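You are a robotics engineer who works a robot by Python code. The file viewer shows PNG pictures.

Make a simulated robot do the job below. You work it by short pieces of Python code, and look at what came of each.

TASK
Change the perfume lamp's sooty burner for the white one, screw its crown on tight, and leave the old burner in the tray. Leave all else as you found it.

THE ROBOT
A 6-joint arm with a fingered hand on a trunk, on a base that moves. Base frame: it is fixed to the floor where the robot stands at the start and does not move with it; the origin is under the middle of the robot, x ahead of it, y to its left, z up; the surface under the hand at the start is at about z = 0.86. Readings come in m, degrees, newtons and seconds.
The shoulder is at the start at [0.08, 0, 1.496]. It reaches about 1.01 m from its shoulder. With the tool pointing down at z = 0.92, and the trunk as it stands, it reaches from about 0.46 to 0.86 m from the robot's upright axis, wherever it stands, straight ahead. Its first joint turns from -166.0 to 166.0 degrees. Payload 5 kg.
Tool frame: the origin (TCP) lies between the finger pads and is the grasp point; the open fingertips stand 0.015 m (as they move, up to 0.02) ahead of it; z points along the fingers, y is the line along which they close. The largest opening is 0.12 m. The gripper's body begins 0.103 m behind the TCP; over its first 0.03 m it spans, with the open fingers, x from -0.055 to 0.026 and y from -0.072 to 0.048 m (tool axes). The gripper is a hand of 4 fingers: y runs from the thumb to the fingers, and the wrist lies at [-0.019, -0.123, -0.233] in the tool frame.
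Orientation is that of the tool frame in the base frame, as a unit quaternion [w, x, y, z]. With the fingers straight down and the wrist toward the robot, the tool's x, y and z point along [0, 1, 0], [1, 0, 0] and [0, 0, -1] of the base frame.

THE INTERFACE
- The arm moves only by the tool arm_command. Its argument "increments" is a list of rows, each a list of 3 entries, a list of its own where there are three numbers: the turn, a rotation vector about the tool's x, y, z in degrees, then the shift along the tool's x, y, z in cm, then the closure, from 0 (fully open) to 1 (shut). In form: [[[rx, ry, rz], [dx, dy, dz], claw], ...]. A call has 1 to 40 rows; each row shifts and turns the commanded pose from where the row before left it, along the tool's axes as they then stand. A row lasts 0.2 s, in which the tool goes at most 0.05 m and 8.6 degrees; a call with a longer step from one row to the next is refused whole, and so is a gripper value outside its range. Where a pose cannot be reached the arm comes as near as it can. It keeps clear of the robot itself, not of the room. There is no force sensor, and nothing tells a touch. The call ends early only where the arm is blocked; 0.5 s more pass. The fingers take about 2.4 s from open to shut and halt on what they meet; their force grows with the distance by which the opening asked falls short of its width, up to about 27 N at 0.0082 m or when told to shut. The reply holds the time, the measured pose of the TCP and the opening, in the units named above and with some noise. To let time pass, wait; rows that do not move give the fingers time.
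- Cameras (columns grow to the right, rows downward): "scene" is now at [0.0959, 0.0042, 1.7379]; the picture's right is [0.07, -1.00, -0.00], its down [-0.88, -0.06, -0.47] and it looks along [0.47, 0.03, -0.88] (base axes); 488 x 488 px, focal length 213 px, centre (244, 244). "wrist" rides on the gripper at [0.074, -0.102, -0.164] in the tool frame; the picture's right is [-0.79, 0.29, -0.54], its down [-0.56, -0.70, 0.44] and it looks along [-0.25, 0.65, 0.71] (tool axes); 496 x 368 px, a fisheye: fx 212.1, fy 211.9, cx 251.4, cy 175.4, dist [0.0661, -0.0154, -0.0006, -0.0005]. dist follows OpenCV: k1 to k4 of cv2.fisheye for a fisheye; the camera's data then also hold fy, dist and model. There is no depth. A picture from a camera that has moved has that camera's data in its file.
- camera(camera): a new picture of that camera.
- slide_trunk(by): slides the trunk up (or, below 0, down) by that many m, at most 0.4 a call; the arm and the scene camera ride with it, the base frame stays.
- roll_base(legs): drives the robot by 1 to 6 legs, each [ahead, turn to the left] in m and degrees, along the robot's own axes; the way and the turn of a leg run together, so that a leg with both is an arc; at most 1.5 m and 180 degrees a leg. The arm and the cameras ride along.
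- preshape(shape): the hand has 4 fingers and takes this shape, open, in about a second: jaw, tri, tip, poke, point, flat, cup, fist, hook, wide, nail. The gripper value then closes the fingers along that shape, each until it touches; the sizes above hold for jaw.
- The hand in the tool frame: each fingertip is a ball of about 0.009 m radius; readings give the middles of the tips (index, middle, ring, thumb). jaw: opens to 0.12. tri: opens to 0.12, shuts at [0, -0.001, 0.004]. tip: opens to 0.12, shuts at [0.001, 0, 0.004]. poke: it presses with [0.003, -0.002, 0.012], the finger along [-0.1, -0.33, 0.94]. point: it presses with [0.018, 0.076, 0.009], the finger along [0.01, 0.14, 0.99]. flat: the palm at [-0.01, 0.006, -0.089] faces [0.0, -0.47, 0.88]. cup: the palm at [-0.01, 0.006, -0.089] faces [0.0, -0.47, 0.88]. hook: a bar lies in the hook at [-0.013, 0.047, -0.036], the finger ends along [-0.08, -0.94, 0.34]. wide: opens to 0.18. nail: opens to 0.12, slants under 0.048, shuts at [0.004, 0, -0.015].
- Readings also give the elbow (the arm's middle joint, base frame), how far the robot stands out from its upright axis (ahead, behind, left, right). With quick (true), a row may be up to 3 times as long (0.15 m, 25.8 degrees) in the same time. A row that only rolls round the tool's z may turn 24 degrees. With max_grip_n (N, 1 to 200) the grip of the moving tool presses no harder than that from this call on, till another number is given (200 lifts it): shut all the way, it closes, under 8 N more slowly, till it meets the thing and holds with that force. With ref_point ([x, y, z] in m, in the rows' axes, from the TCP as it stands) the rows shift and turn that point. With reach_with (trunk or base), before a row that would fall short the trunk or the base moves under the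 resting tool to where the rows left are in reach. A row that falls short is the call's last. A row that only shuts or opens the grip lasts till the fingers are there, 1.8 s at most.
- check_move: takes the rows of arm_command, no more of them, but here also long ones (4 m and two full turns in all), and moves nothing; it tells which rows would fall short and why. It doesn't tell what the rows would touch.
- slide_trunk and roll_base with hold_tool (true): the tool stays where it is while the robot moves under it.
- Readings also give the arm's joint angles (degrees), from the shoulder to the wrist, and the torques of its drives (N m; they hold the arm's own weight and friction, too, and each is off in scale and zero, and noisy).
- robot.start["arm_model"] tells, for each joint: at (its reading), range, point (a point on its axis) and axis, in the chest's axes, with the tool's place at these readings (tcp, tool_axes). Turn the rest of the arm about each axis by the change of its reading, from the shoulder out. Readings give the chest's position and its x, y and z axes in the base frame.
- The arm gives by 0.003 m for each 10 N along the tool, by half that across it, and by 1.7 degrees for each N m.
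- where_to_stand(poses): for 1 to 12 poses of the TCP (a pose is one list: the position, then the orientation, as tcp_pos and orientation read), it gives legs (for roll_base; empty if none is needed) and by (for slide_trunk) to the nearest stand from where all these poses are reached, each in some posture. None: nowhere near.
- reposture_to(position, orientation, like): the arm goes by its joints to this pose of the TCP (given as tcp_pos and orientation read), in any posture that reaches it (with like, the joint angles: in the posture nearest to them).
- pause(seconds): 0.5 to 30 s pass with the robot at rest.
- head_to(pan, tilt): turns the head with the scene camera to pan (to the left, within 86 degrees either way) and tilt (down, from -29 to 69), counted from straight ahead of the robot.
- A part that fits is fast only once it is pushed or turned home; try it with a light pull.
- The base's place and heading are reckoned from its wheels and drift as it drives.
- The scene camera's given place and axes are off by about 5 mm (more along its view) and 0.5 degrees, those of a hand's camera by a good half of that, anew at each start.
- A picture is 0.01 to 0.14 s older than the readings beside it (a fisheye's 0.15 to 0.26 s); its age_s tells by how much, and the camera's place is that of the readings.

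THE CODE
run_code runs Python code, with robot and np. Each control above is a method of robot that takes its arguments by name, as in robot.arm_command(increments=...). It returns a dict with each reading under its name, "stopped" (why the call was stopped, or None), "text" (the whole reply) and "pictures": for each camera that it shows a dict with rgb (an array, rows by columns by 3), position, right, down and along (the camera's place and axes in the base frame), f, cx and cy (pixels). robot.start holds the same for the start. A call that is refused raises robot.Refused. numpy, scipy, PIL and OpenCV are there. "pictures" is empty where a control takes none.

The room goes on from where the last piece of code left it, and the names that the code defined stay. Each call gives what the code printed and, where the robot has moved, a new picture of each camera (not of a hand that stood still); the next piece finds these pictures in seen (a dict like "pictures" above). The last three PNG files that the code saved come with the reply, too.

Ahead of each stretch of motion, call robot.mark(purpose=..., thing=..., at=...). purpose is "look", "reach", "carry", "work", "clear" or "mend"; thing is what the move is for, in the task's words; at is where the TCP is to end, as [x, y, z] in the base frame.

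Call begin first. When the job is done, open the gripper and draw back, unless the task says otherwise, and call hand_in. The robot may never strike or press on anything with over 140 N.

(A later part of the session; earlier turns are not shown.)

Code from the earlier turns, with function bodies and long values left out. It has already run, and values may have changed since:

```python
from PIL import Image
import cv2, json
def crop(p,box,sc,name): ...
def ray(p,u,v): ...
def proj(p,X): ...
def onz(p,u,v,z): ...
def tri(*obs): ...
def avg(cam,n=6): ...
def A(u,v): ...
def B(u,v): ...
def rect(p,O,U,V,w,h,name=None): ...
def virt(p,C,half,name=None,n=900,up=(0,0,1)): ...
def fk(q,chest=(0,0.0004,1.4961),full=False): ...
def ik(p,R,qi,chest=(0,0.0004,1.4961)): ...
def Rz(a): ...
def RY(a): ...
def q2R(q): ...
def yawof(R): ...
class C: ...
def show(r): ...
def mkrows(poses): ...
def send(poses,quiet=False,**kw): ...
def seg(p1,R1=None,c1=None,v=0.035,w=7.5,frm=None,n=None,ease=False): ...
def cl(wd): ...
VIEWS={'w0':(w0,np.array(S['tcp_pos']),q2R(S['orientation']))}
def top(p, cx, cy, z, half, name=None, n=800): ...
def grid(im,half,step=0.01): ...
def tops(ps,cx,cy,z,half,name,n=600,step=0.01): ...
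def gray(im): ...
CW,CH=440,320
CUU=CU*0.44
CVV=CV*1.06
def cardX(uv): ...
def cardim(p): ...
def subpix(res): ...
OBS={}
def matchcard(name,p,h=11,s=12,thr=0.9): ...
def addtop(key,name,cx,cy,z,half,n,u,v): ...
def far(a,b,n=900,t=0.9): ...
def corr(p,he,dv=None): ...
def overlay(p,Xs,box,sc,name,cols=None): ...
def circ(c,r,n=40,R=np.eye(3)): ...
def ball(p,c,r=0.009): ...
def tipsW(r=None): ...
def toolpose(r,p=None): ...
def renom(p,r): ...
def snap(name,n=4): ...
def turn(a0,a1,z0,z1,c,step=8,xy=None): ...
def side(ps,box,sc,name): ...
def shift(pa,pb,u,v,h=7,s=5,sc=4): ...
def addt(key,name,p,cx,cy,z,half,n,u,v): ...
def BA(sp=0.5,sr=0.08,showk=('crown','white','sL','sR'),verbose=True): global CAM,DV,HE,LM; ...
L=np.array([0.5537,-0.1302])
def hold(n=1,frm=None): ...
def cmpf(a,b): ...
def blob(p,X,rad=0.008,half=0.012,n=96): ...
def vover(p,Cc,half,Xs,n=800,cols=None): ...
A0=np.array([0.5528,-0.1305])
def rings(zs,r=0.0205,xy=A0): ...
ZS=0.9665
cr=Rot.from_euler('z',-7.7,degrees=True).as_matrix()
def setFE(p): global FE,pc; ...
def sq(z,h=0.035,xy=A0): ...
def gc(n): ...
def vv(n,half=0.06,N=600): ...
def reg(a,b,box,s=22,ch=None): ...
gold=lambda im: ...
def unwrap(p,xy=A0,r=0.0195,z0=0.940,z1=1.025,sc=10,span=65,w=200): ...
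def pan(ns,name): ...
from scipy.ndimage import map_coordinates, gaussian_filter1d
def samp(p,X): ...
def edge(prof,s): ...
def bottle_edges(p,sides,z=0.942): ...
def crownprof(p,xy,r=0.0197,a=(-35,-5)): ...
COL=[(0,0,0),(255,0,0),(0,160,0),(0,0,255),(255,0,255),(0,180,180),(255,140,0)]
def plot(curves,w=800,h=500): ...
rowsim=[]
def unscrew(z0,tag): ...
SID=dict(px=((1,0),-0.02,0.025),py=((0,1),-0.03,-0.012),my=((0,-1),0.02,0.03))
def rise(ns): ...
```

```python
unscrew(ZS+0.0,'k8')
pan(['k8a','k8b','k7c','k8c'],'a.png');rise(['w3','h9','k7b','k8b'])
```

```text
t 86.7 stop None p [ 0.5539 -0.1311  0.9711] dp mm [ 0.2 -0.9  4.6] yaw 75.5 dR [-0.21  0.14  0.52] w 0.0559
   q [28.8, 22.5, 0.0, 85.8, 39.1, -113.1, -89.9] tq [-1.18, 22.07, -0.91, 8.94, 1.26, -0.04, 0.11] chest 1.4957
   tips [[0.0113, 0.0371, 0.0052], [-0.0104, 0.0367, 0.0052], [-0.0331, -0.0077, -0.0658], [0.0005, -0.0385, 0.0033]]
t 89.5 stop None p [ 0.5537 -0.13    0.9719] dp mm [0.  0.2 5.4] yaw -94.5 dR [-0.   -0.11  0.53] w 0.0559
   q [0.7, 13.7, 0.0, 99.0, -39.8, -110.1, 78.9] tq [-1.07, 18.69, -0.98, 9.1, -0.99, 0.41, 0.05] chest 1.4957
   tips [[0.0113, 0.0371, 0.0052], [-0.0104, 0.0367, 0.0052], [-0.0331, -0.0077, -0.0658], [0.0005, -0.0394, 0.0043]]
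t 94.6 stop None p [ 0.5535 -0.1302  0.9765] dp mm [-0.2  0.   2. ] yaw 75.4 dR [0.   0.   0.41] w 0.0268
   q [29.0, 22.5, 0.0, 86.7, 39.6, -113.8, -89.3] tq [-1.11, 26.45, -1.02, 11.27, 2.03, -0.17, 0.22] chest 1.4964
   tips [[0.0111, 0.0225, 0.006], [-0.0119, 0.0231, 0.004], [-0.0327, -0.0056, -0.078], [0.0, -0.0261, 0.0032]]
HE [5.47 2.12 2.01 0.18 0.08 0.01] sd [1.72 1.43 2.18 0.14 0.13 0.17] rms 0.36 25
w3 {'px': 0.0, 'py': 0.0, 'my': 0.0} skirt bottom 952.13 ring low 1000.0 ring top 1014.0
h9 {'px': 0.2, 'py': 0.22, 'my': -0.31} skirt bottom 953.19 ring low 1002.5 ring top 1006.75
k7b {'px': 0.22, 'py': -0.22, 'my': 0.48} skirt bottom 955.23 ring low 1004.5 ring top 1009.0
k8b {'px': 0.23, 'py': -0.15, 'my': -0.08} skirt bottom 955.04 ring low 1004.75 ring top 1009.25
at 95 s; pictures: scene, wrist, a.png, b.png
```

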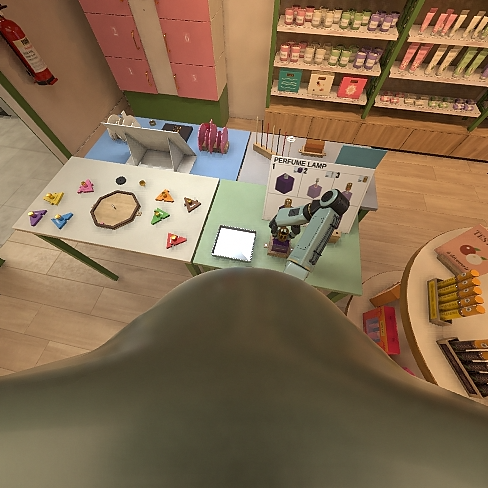

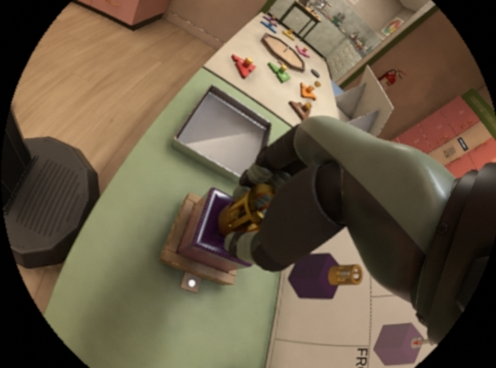

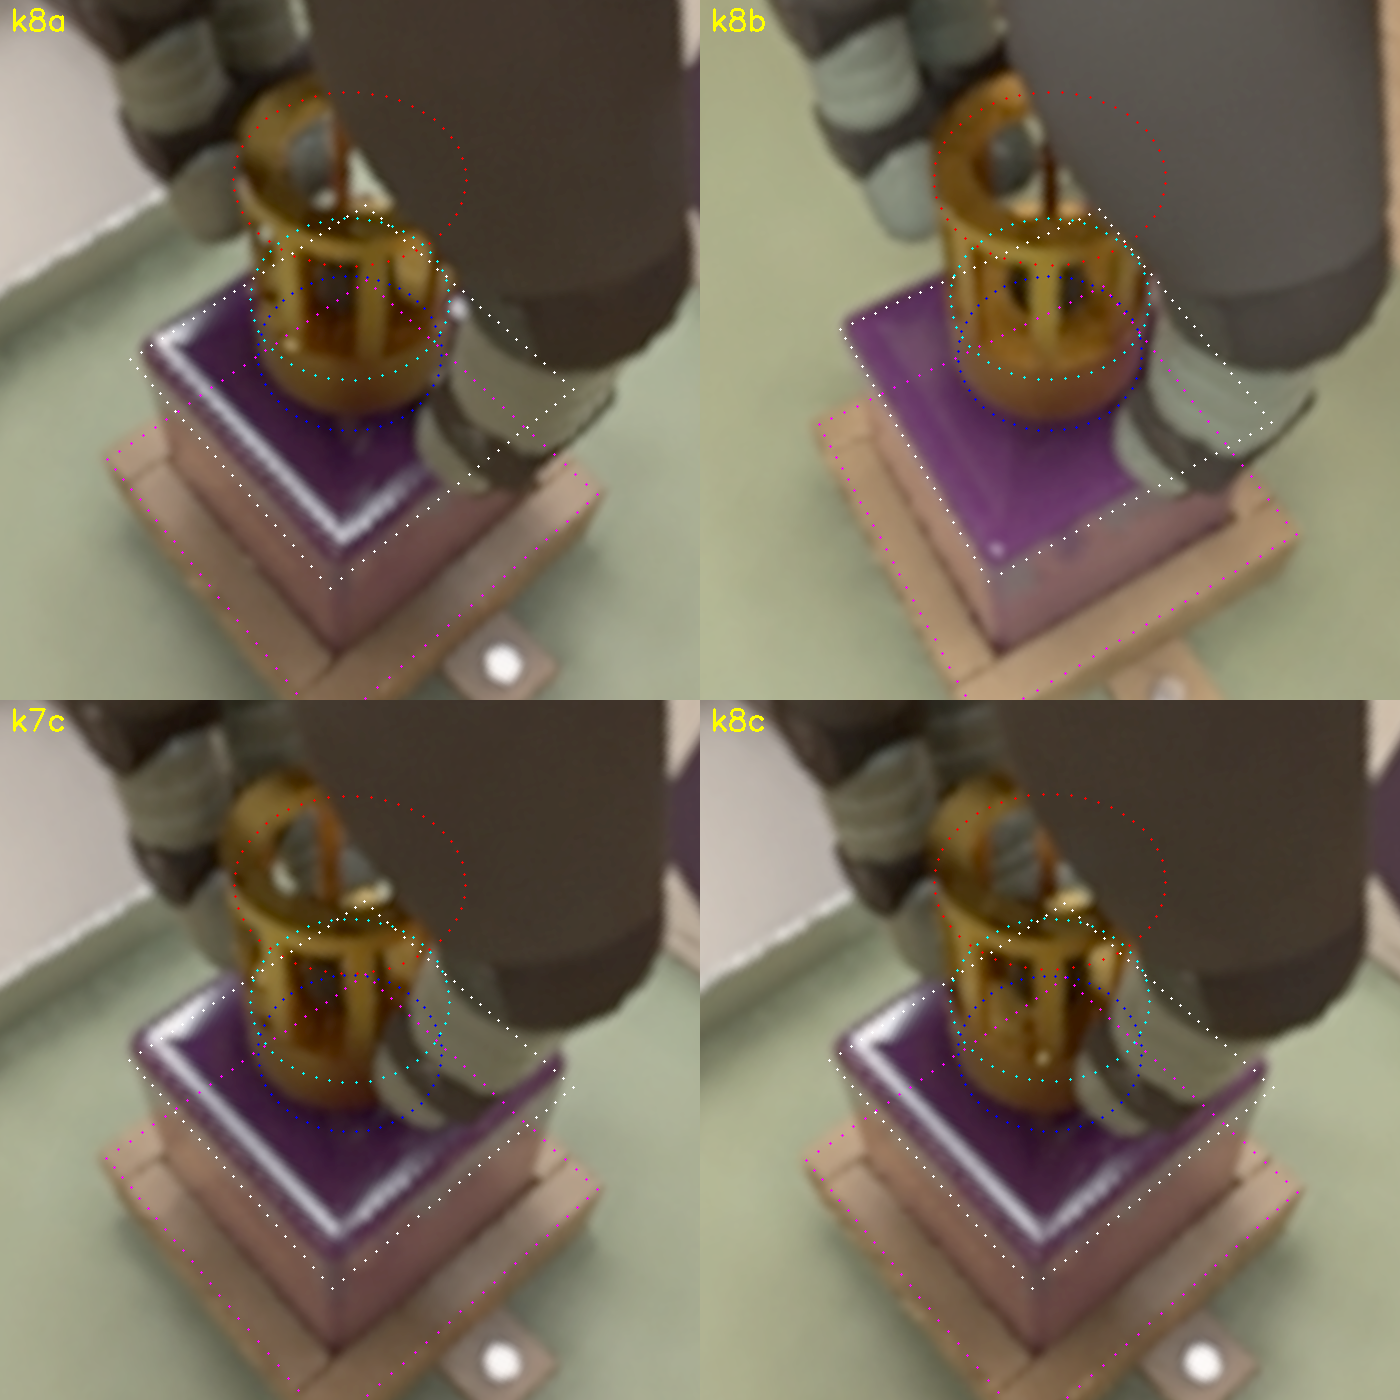

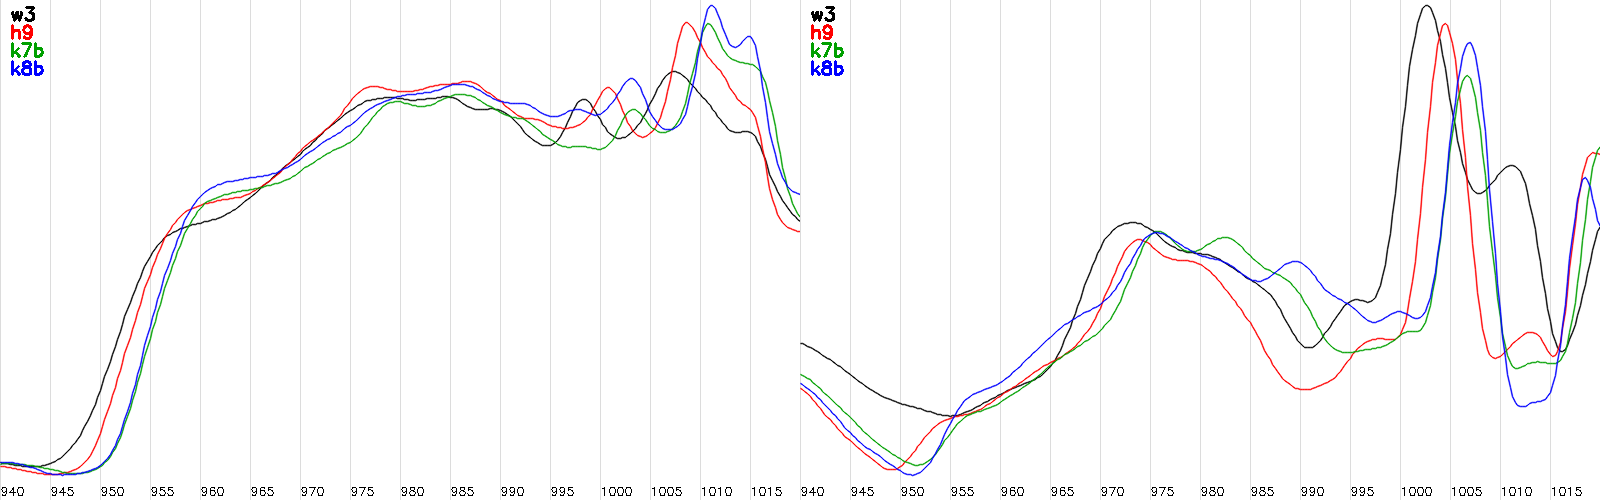

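```python
unscrew(ZS+0.0005,'k9')
pan(['k9a','k9b','k8c','k9c'],'a.png');rise(['w3','h9','k7b','k8b','k9b'])
```

```text
t 96.6 stop None p [ 0.5523 -0.1307  0.9715] dp mm [-1.4 -0.5  4.5] yaw 75.3 dR [-0.01 -0.11  0.3 ] w 0.0568
   q [28.9, 22.4, 0.0, 86.1, 39.3, -113.1, -89.8] tq [-1.12, 22.12, -0.78, 9.01, 1.24, -0.05, 0.11] chest 1.4949
   tips [[0.0113, 0.0375, 0.005], [-0.012, 0.0374, 0.0041], [-0.0333, -0.0082, -0.0658], [0.0001, -0.0376, 0.0027]]
t 99.4 stop None p [ 0.555  -0.1304  0.9714] dp mm [ 1.3 -0.2  4.4] yaw -94.5 dR [-0.12 -0.11  0.53] w 0.0568
   q [0.8, 13.6, 0.0, 98.8, -39.8, -109.8, 78.9] tq [-0.82, 18.61, -0.99, 9.19, -0.95, 0.42, 0.05] chest 1.4949
   tips [[0.0113, 0.0375, 0.005], [-0.012, 0.0374, 0.0041], [-0.0333, -0.0082, -0.0658], [0.0001, -0.0376, 0.0027]]
t 104.3 stop None p [ 0.5535 -0.1307  0.9802] dp mm [-0.2 -0.5  5.2] yaw 75.6 dR [-0.16 -0.33  0.64] w 0.0298
   q [28.9, 22.7, 0.0, 87.0, 39.7, -114.0, -89.3] tq [-1.49, 22.41, -1.0, 9.28, 1.21, -0.09, 0.13] chest 1.4949
   tips [[0.0112, 0.0231, 0.0046], [-0.0114, 0.0229, 0.0045], [-0.0333, -0.0049, -0.0776], [0.0003, -0.0275, 0.003]]
HE [5.58 2.2  1.99 0.2  0.07 0.02] sd [1.71 1.42 2.18 0.14 0.13 0.17] rms 0.37 25
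w3 {'px': 0.0, 'py': 0.0, 'my': 0.0} skirt bottom 951.97 ring low 999.75 ring top 1014.0
h9 {'px': 0.19, 'py': 0.2, 'my': -0.32} skirt bottom 952.94 ring low 1002.25 ring top 1006.5
k7b {'px': 0.21, 'py': -0.22, 'my': 0.49} skirt bottom 954.99 ring low 1004.25 ring top 1008.75
k8b {'px': 0.21, 'py': -0.17, 'my': -0.09} skirt bottom 954.78 ring low 1004.5 ring top 1009.0
k9b {'px': 0.37, 'py': -0.22, 'my': 0.39} skirt bottom 955.69 ring low 1005.25 ring top 1010.0
at 104 s; pictures: scene, wrist, a.png, b.png
```

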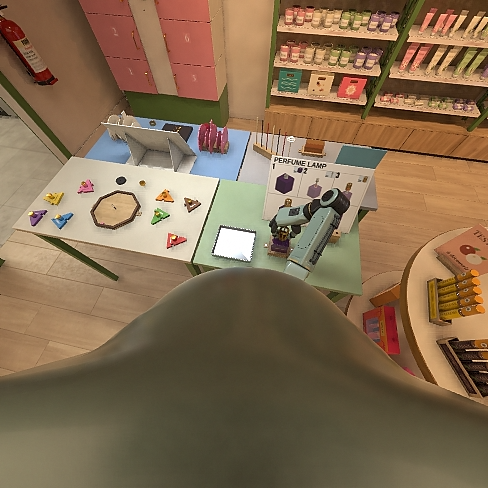

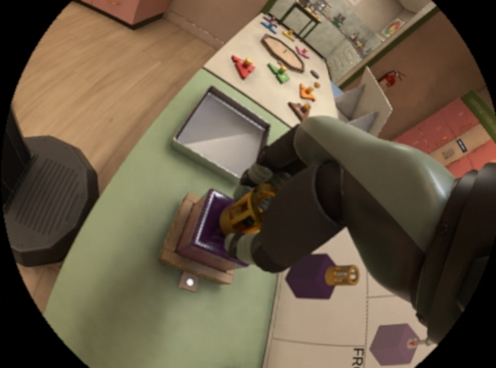

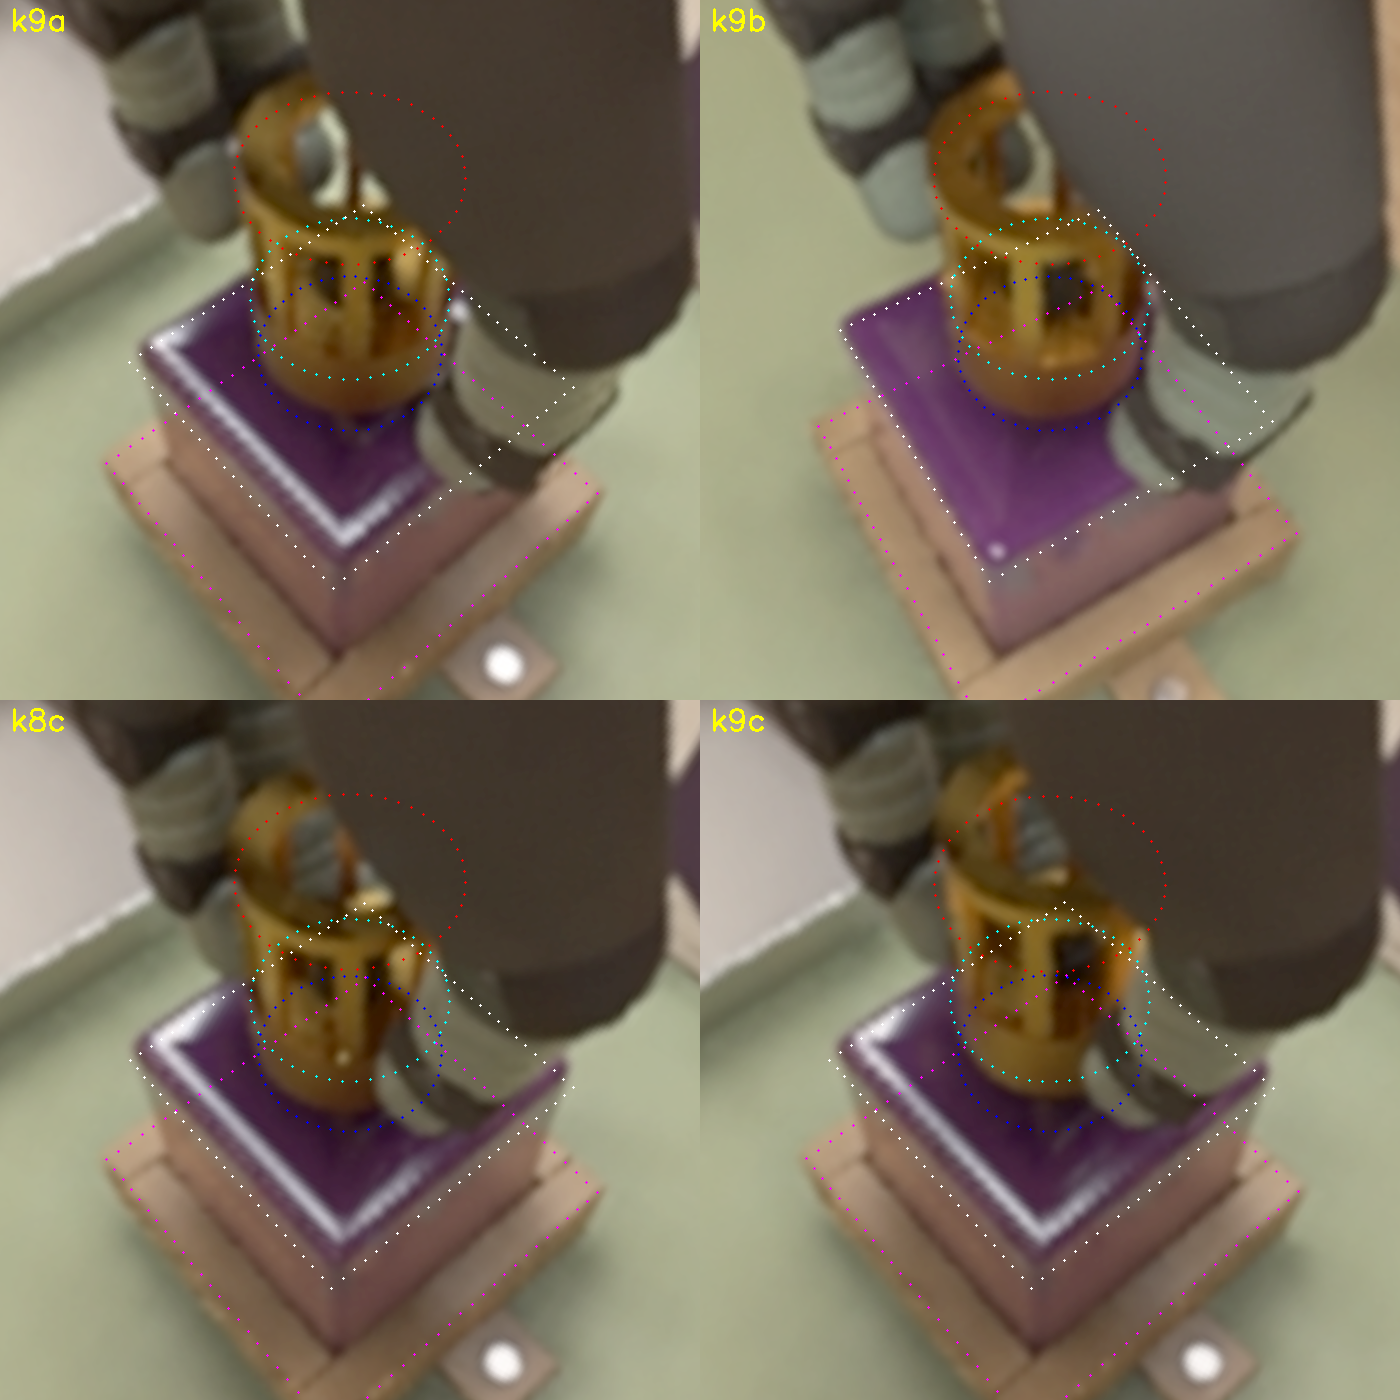

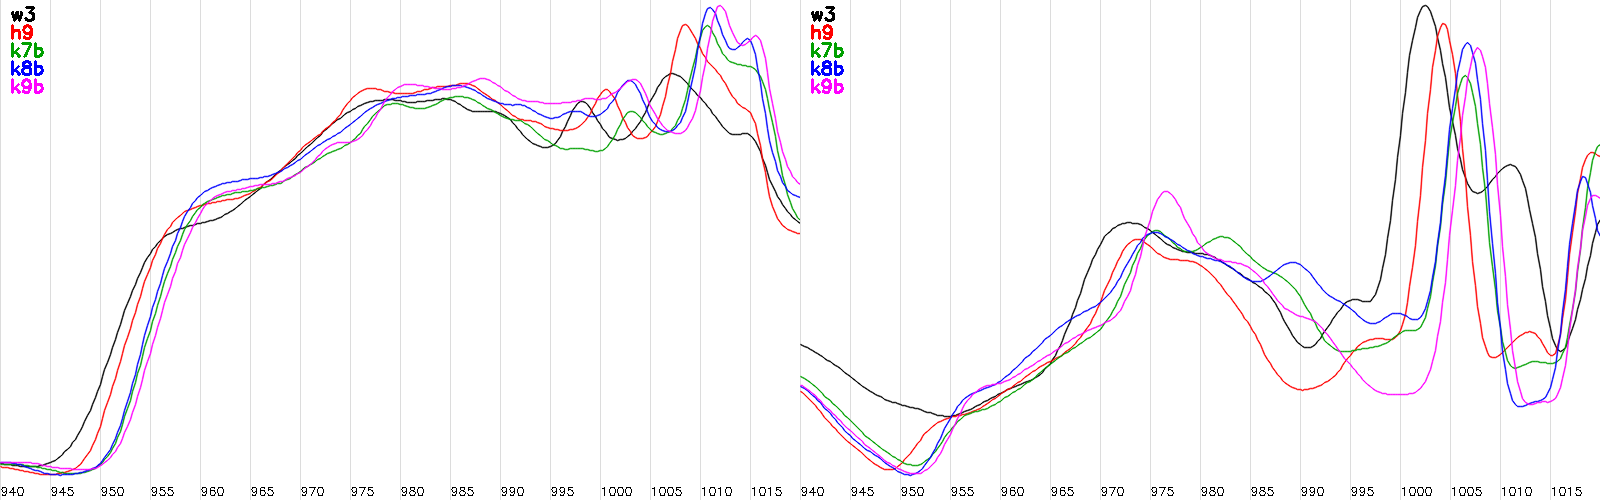

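```python
C.p=np.array([0.5535,-0.1305,0.9800]);C.R=RY(75.5)
L=np.array([0.5533,-0.1305])
robot.mark(purpose='carry',thing='crown',at=[0.50,-0.26,0.877])
ps_=seg([*L,1.025],RY(50),v=0.008,w=6)
print([ (ik(p,R,C.last['joint angles'])[0][5].round(1)) for p,R,c in ps_])
r=send(ps_+hold(2,ps_[-1]))
m0=snap('m0');matchcard('m0',m0,thr=0.85,s=16);OBS['sR']['m0']=blob(corr(m0,HE),LM['sR']);BA(verbose=False,showk=())
Image.fromarray(vover(gc('m0'),[*A0,0.975],0.06,[],n=900)).save('a.png')
```

```text
[np.float64(-113.1), np.float64(-112.2), np.float64(-111.2), np.float64(-110.2), np.float64(-109.2), np.float64(-108.3)]
t 105.9 stop None p [ 0.5536 -0.1308  1.0252] dp mm [ 0.3 -0.3  0.2] yaw 50.2 dR [-0.11  0.04  0.23] w 0.0297
   q [30.0, 17.6, 0.0, 102.8, 38.5, -108.5, -63.7] tq [-0.62, 20.35, -0.93, 9.13, 1.31, 0.53, 0.04] chest 1.4949
   tips [[0.0108, 0.0218, 0.0054], [-0.0114, 0.0229, 0.0045], [-0.0333, -0.0049, -0.0776], [0.0003, -0.0275, 0.003]]
HE [5.51 2.19 1.96 0.18 0.08 0.04] sd [1.71 1.42 2.17 0.14 0.13 0.17] rms 0.37 23
at 106 s; pictures: scene, wrist, a.png
```

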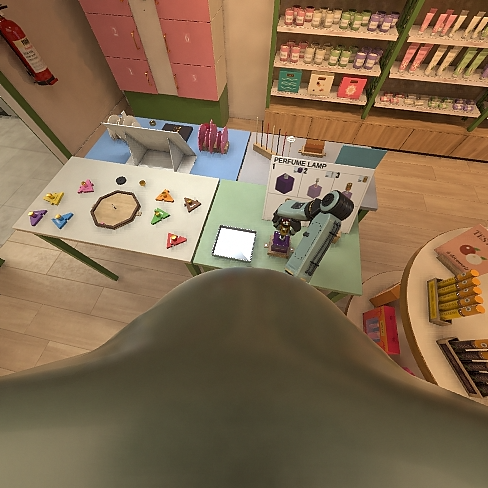

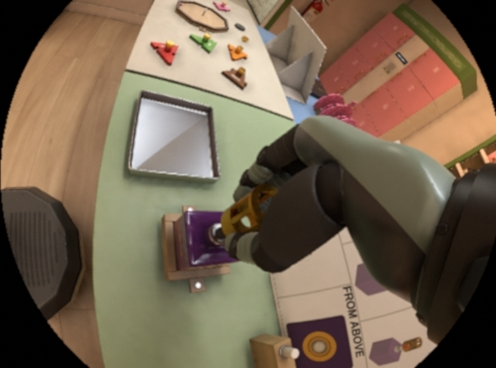

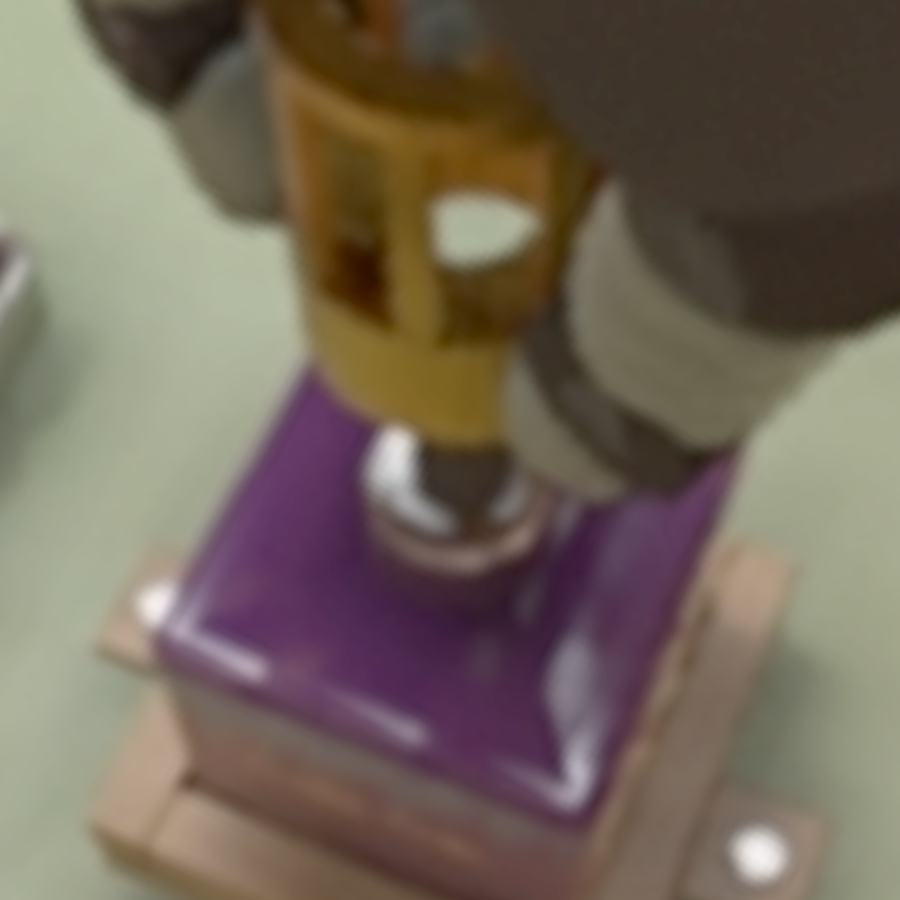

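```python
tops([gc(n) for n in('w0','w1','w2','w3')],0.708,-0.05,0.86,0.025,'a.png',n=390,step=0.005)
tops([gc(n) for n in('w0','w1','m0')],0.52,-0.25,0.86,0.16,'b.png',n=530,step=0.02)
tops([gc(n) for n in('w0','w1','w2','m0')],0.60,-0.30,0.86,0.03,'c.png',n=390,step=0.005)
```

```text
at 106 s; pictures: a.png, b.png, c.png
```

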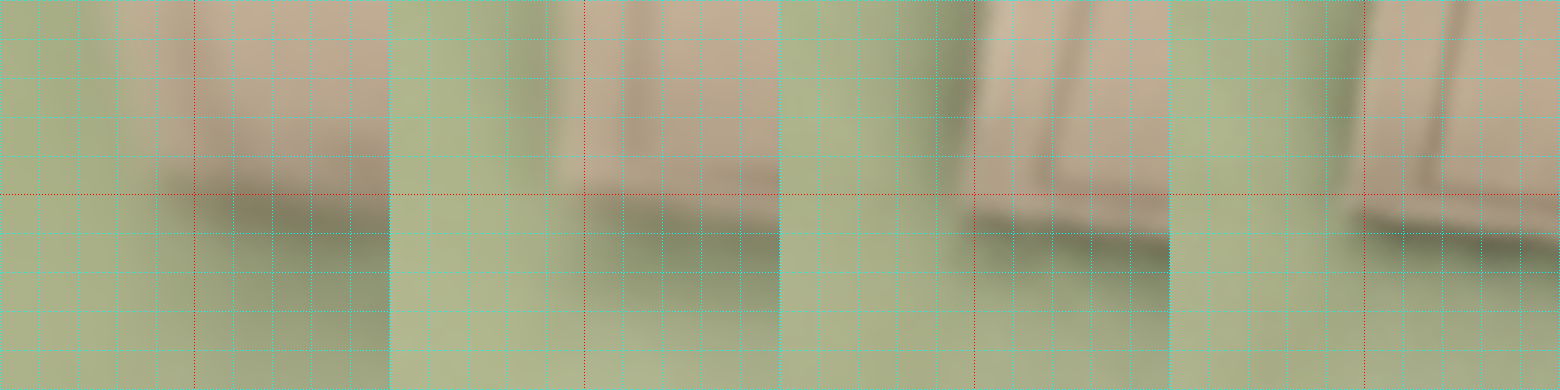

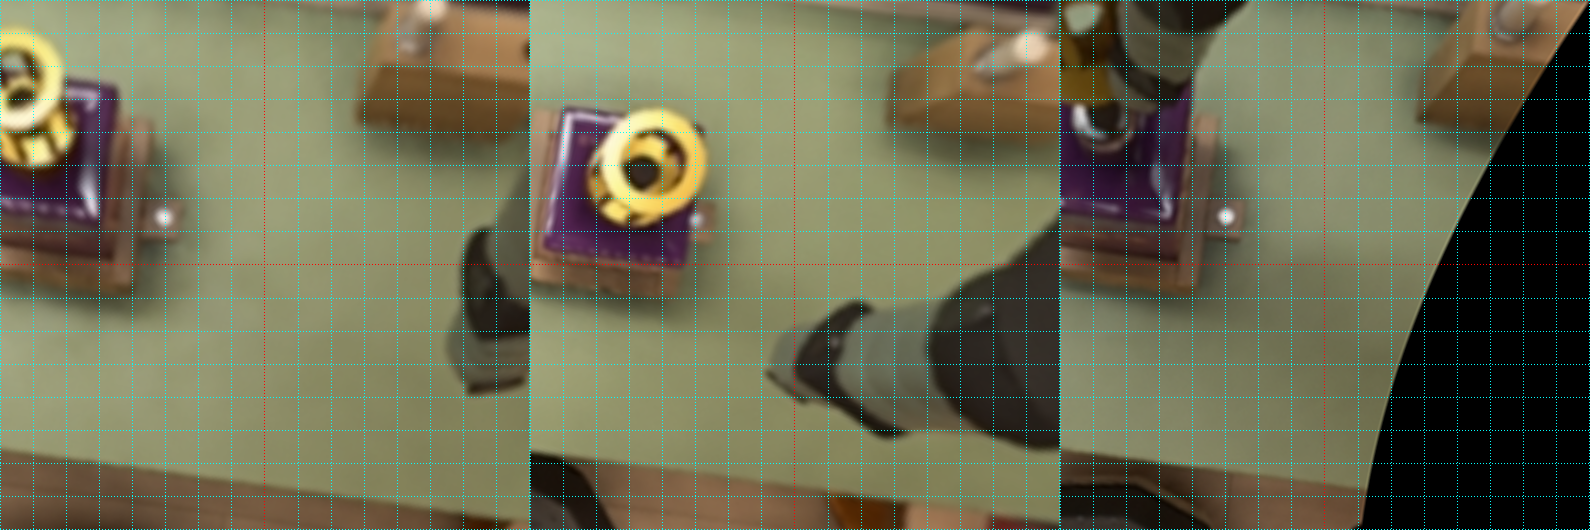

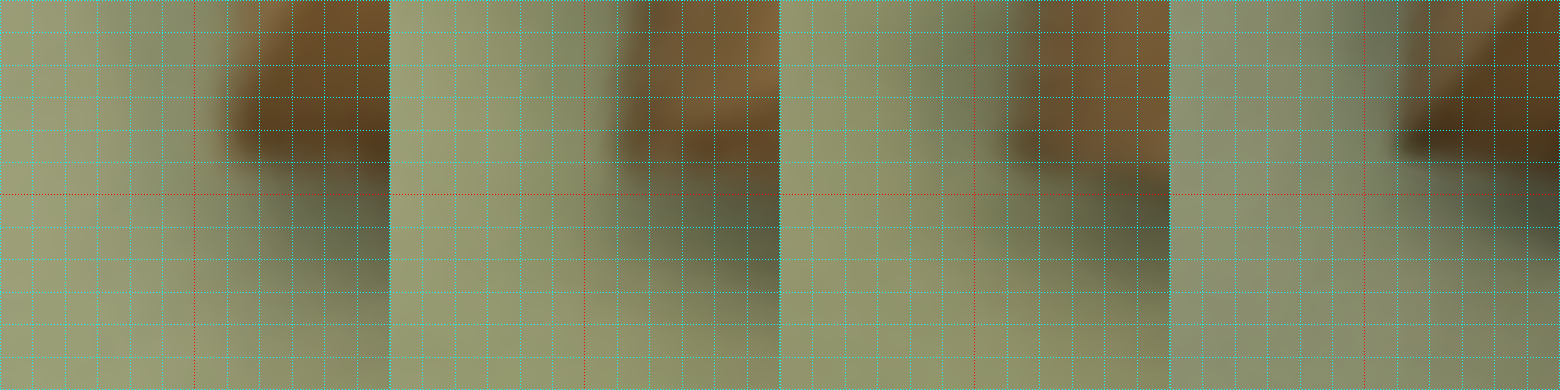

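```python
def bez(ctrl,yaw0,yaw1,c0=None,c1=None,v=0.035,w=7.5,p0=None,slow=0.35):
    P=np.array([C.p if p0 is None else p0]+[np.array(x,float) for x in ctrl]);c0=C.c if c0 is None else c0;c1=c0 if c1 is None else c1
    t=np.linspace(0,1,400)[:,None];Q=[np.tile(x,(400,1)) for x in P]
    while len(Q)>1: Q=[(1-t)*a+t*b for a,b in zip(Q[:-1],Q[1:])]
    Q=Q[0];s=np.r_[0,np.cumsum(np.linalg.norm(np.diff(Q,axis=0),axis=1))];s/=s[-1];Ln=np.linalg.norm(np.diff(Q,axis=0),axis=1).sum()
    n=int(np.ceil(max(Ln/v,abs(yaw1-yaw0)/w)*(1+slow)));u=np.arange(1,n+1)/n;u=u-slow*np.sin(2*np.pi*u)/(2*np.pi)
    return [(np.array([np.interp(x,s,Q[:,k]) for k in range(3)]),RY(yaw0+(yaw1-yaw0)*x),c0+(c1-c0)*x) for x in u]
CR=np.array([0.51,-0.26])
ps_=bez([[0.53,-0.22,1.035],[*CR,1.0],[*CR,0.885]],50,-10,v=0.035)
print(np.array([p for p,_,_ in ps_]).round(3))
print(robot.check_move(increments=mkrows(ps_))['text'])
r=send(ps_+hold(2,ps_[-1]))
m1=snap('m1')
Image.fromarray(vover(gc('m1'),[*CR,0.88],0.05,rings([0.863,0.869,0.887,0.924],0.0197,CR),n=800)).save('a.png')
Image.fromarray(vover(gc('m1'),[*A0,0.96],0.06,[],n=800)).save('b.png')
```

```text
[[ 0.55  -0.144  1.026]
 [ 0.545 -0.16   1.027]
 [ 0.54  -0.179  1.025]
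 [ 0.532 -0.202  1.02 ]
 [ 0.525 -0.224  1.006]
 [ 0.518 -0.242  0.984]
 [ 0.514 -0.252  0.959]
 [ 0.512 -0.257  0.936]
 [ 0.511 -0.259  0.916]
 [ 0.51  -0.26   0.899]
 [ 0.51  -0.26   0.885]]
every row is in reach
fingertips at the last pose, as now bent (base frame): [[0.533, -0.253, 0.88], [0.53, -0.275, 0.881], [0.499, -0.291, 0.962], [0.483, -0.255, 0.882]]
t 108.6 stop None p [ 0.5089 -0.2596  0.8847] dp mm [-1.1  0.4 -0.3] yaw -9.8 dR [0.01 0.16 0.18] w 0.0297
   q [40.3, 2.9, 0.0, 98.1, 19.1, -69.2, -32.2] tq [-1.51, 14.78, -0.94, 10.81, 0.82, 1.32, 0.07] chest 1.4949
   tips [[0.012, 0.0222, 0.0047], [-0.0114, 0.0229, 0.0045], [-0.0333, -0.0049, -0.0776], [0.001, -0.027, 0.003]]
at 109 s; pictures: scene, wrist, a.png, b.png
```

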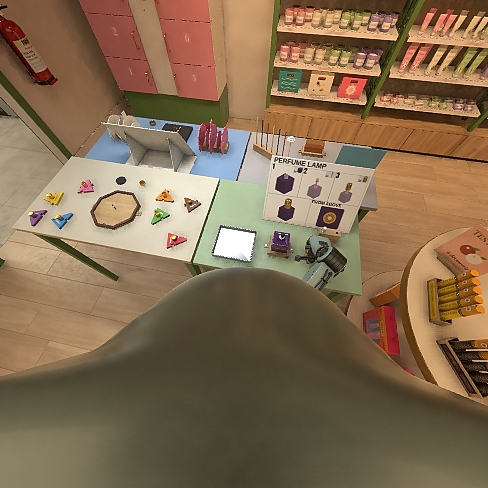

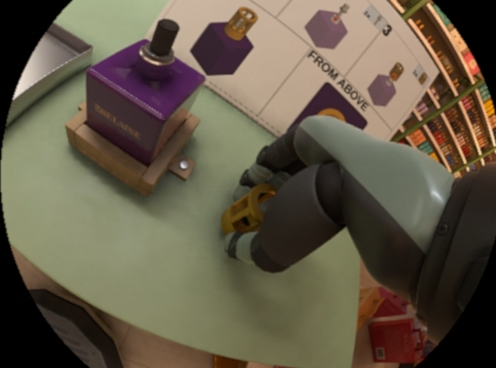

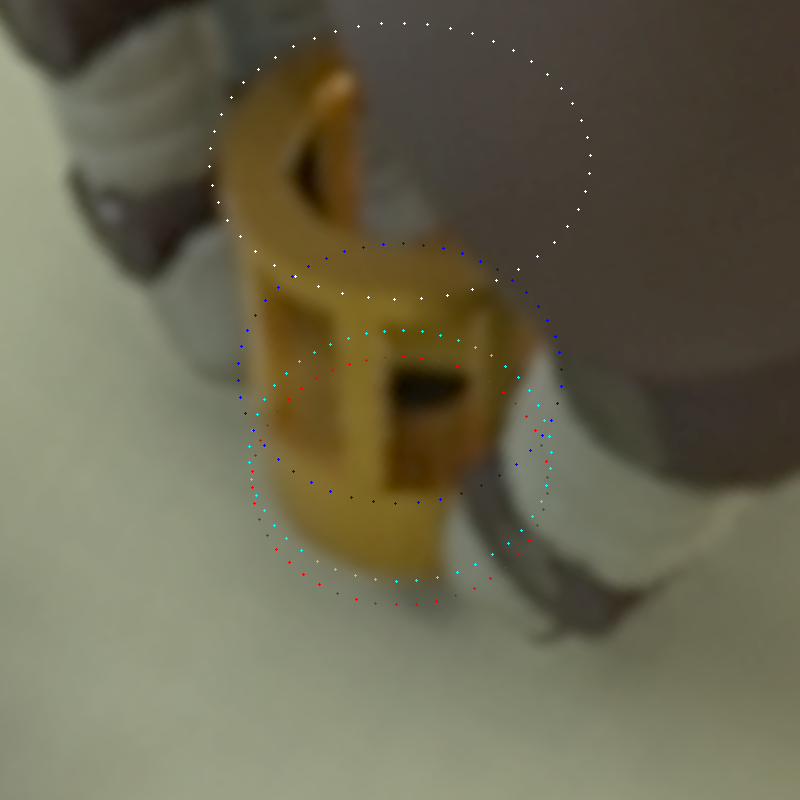

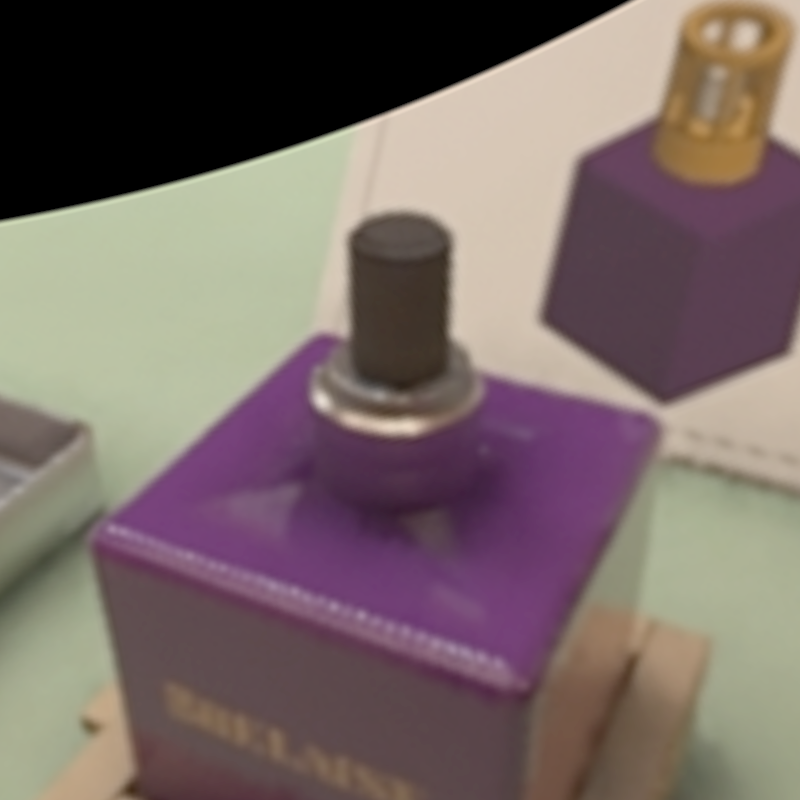

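```python
r=send([(np.array([*CR,0.882]),C.R,1.0),(np.array([*CR,0.879]),C.R,1.0),(np.array([*CR,0.879]),C.R,1.0)])
m2=snap('m2')
Image.fromarray(vover(gc('m2'),[*CR,0.88],0.05,rings([0.863],0.0197,CR),n=800)).save('a.png')
```

```text
t 109.6 stop None p [ 0.5097 -0.2589  0.8786] dp mm [-0.3  1.1 -0.4] yaw -9.7 dR [0.09 0.07 0.34] w 0.0297
   q [40.3, 2.8, 0.0, 97.1, 19.3, -68.2, -32.7] tq [-1.02, 15.17, -1.06, 10.81, 0.94, 1.3, 0.07] chest 1.4949
   tips [[0.012, 0.0222, 0.0047], [-0.0114, 0.0229, 0.0045], [-0.0333, -0.0049, -0.0776], [0.001, -0.027, 0.003]]
at 110 s; pictures: scene, wrist, a.png
```

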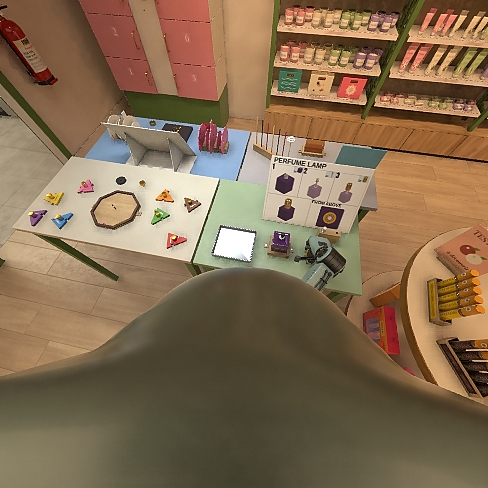

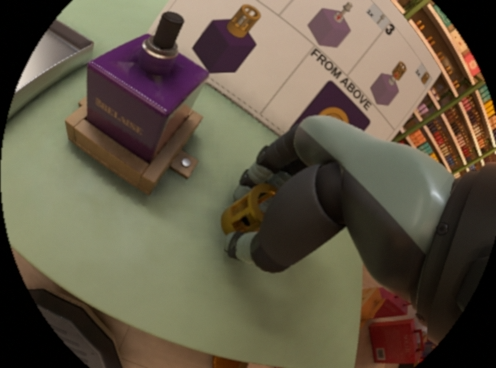

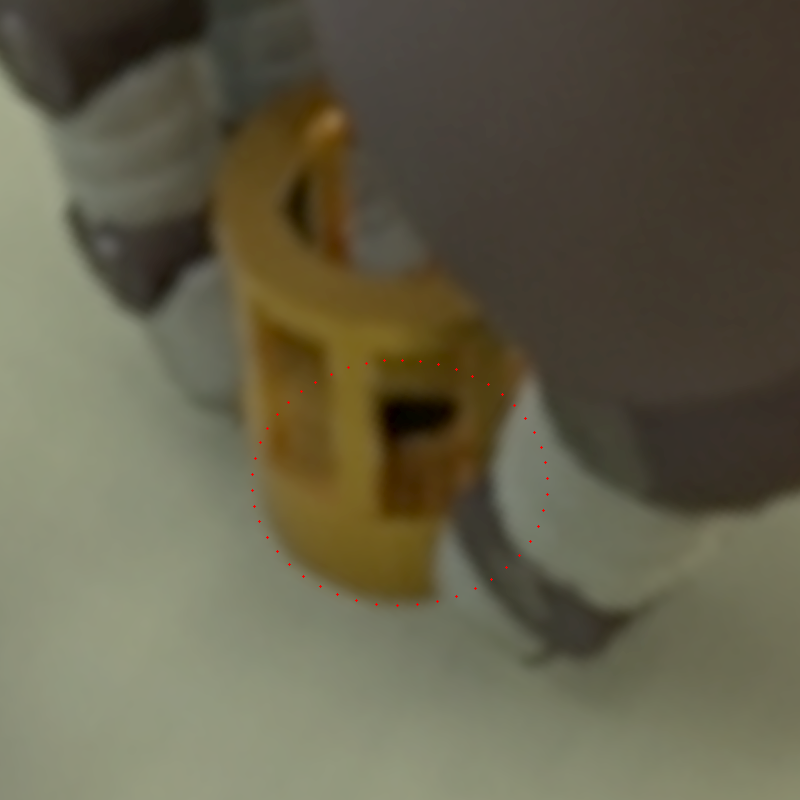

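```python
r=send([(np.array([*CR,0.8765]),C.R,1.0),(np.array([*CR,0.8765]),C.R,1.0)])
```

```text
t 110.1 stop None p [ 0.509  -0.2606  0.8779] dp mm [-1.  -0.6  1.4] yaw -9.7 dR [ 0.07 -0.09  0.34] w 0.0297
   q [40.4, 2.8, 0.0, 96.9, 19.4, -67.9, -32.8] tq [-0.76, 13.48, -0.91, 9.66, 0.75, 1.15, 0.02] chest 1.4954
   tips [[0.0099, 0.0218, 0.0051], [-0.0114, 0.0229, 0.0045], [-0.0333, -0.0049, -0.0776], [0.0001, -0.0272, 0.0032]]
at 110 s; pictures: scene, wrist
```

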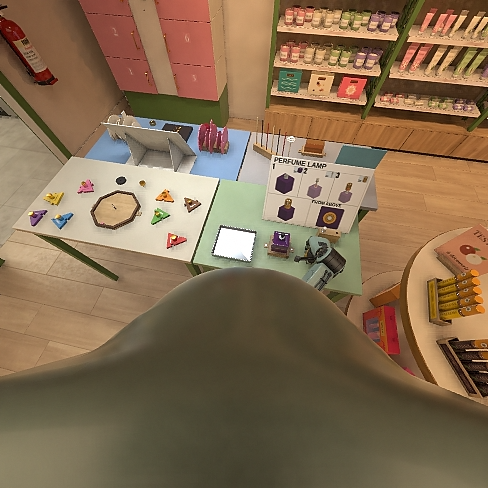

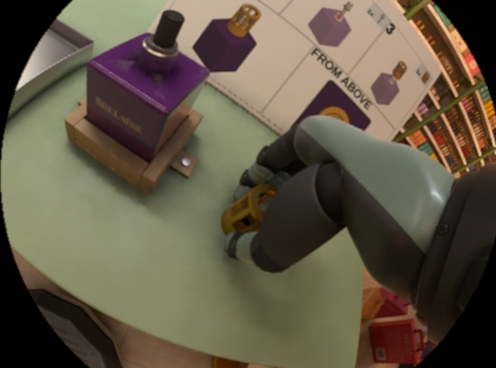

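```python
robot.mark(purpose='clear',thing='crown',at=[0.51,-0.26,0.95])
r=send([(np.array([*CR,0.8775]),C.R,1.0),(np.array([*CR,0.8775]),C.R,cl(0.058))])
m3=snap('m3')
for n in('m1','m2','m3'):
    print(matchcard(n,VIEWS[n][0],thr=0.85,s=16));OBS['sR'][n]=blob(corr(VIEWS[n][0],HE),np.array([0.5455,-0.1895,0.869]))
BA(verbose=False)
def rr_(zr,xy): return [circ([*xy,z],r_,36) for z,r_ in zr]
BR=[(0.99,0.007),(0.968,0.007),(0.966,0.011),(0.964,0.0125),(0.95,0.0125)]
Image.fromarray(np.hstack([vover(gc(n),[*A0,0.97],0.035,rr_(BR,A0),n=750) for n in('m3','m0')])).save('a.png')
Image.fromarray(vover(gc('m3'),[*CR,0.88],0.05,rings([0.862,0.917],0.0197,CR),n=700)).save('b.png')
```

```text
t 111.8 stop None p [ 0.5092 -0.2608  0.8772] dp mm [-0.8 -0.8 -0.3] yaw -9.7 dR [0.09 0.07 0.34] w 0.0574
   q [40.3, 2.8, 0.0, 96.8, 19.3, -68.0, -32.8] tq [-1.17, 15.06, -1.07, 10.57, 0.83, 1.15, 0.09] chest 1.4956
   tips [[0.0113, 0.038, 0.005], [-0.0108, 0.0383, 0.0056], [-0.0335, -0.0091, -0.0663], [0.0003, -0.0397, 0.0044]]
34
33
33
HE [5.32 1.69 1.99 0.06 0.15 0.15] sd [1.65 1.37 2.14 0.09 0.1  0.11] rms 0.36 21
crown [ 0.5533 -0.1305  1.0053] [0.3 0.3 3. ] {'w0': [-0.3, -0.0], 'w1': [0.0, 0.0], 'w2': [0.0, -0.3], 'w3': [-0.0, 0.0]}
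white [ 0.618  -0.32    0.9513] [0.6 0.7 3.1] {'w0': [-0.0, -0.0], 'w1': [0.2, -0.4], 'w2': [0.4, 0.3], 'w3': [-0.1, 0.1]}
sL [ 0.5619 -0.0709  0.8707] [0.4 0.4 3.4] {'w1': [-0.1, 0.0], 'w2': [0.0, 0.1], 'w3': [-0.1, -0.1], 'h2': [0.0, -0.1]}
sR [ 0.5462 -0.1892  0.8671] [0.5 0.2 3.2] {'w0': [0.0, -0.0], 'h0': [-0.0, -0.0], 'h3': [0.1, 0.0], 'h5': [-0.1, -0.1], 'h8': [-0.5, 0.1], 'h10': [0.3, 0.0], 'g14': [-0.1, -0.1], 'g12': [0.1, 0.0], 'g10': [0.2, 0.2], 'k7a': [-0.1, 0.1], 'k7c': [0.3, 0.1], 'k8a': [-0.4, -0.1], 'k8c': [-0.1, 0.1], 'k9a': [-0.0, 0.0], 'k9c': [0.0, 0.1], 'm0': [-0.3, -0.2], 'm1': [0.1, -0.2], 'm2': [0.0, 0.0], 'm3': [-0.3, -0.2]}
at 112 s; pictures: scene, wrist, a.png, b.png
```

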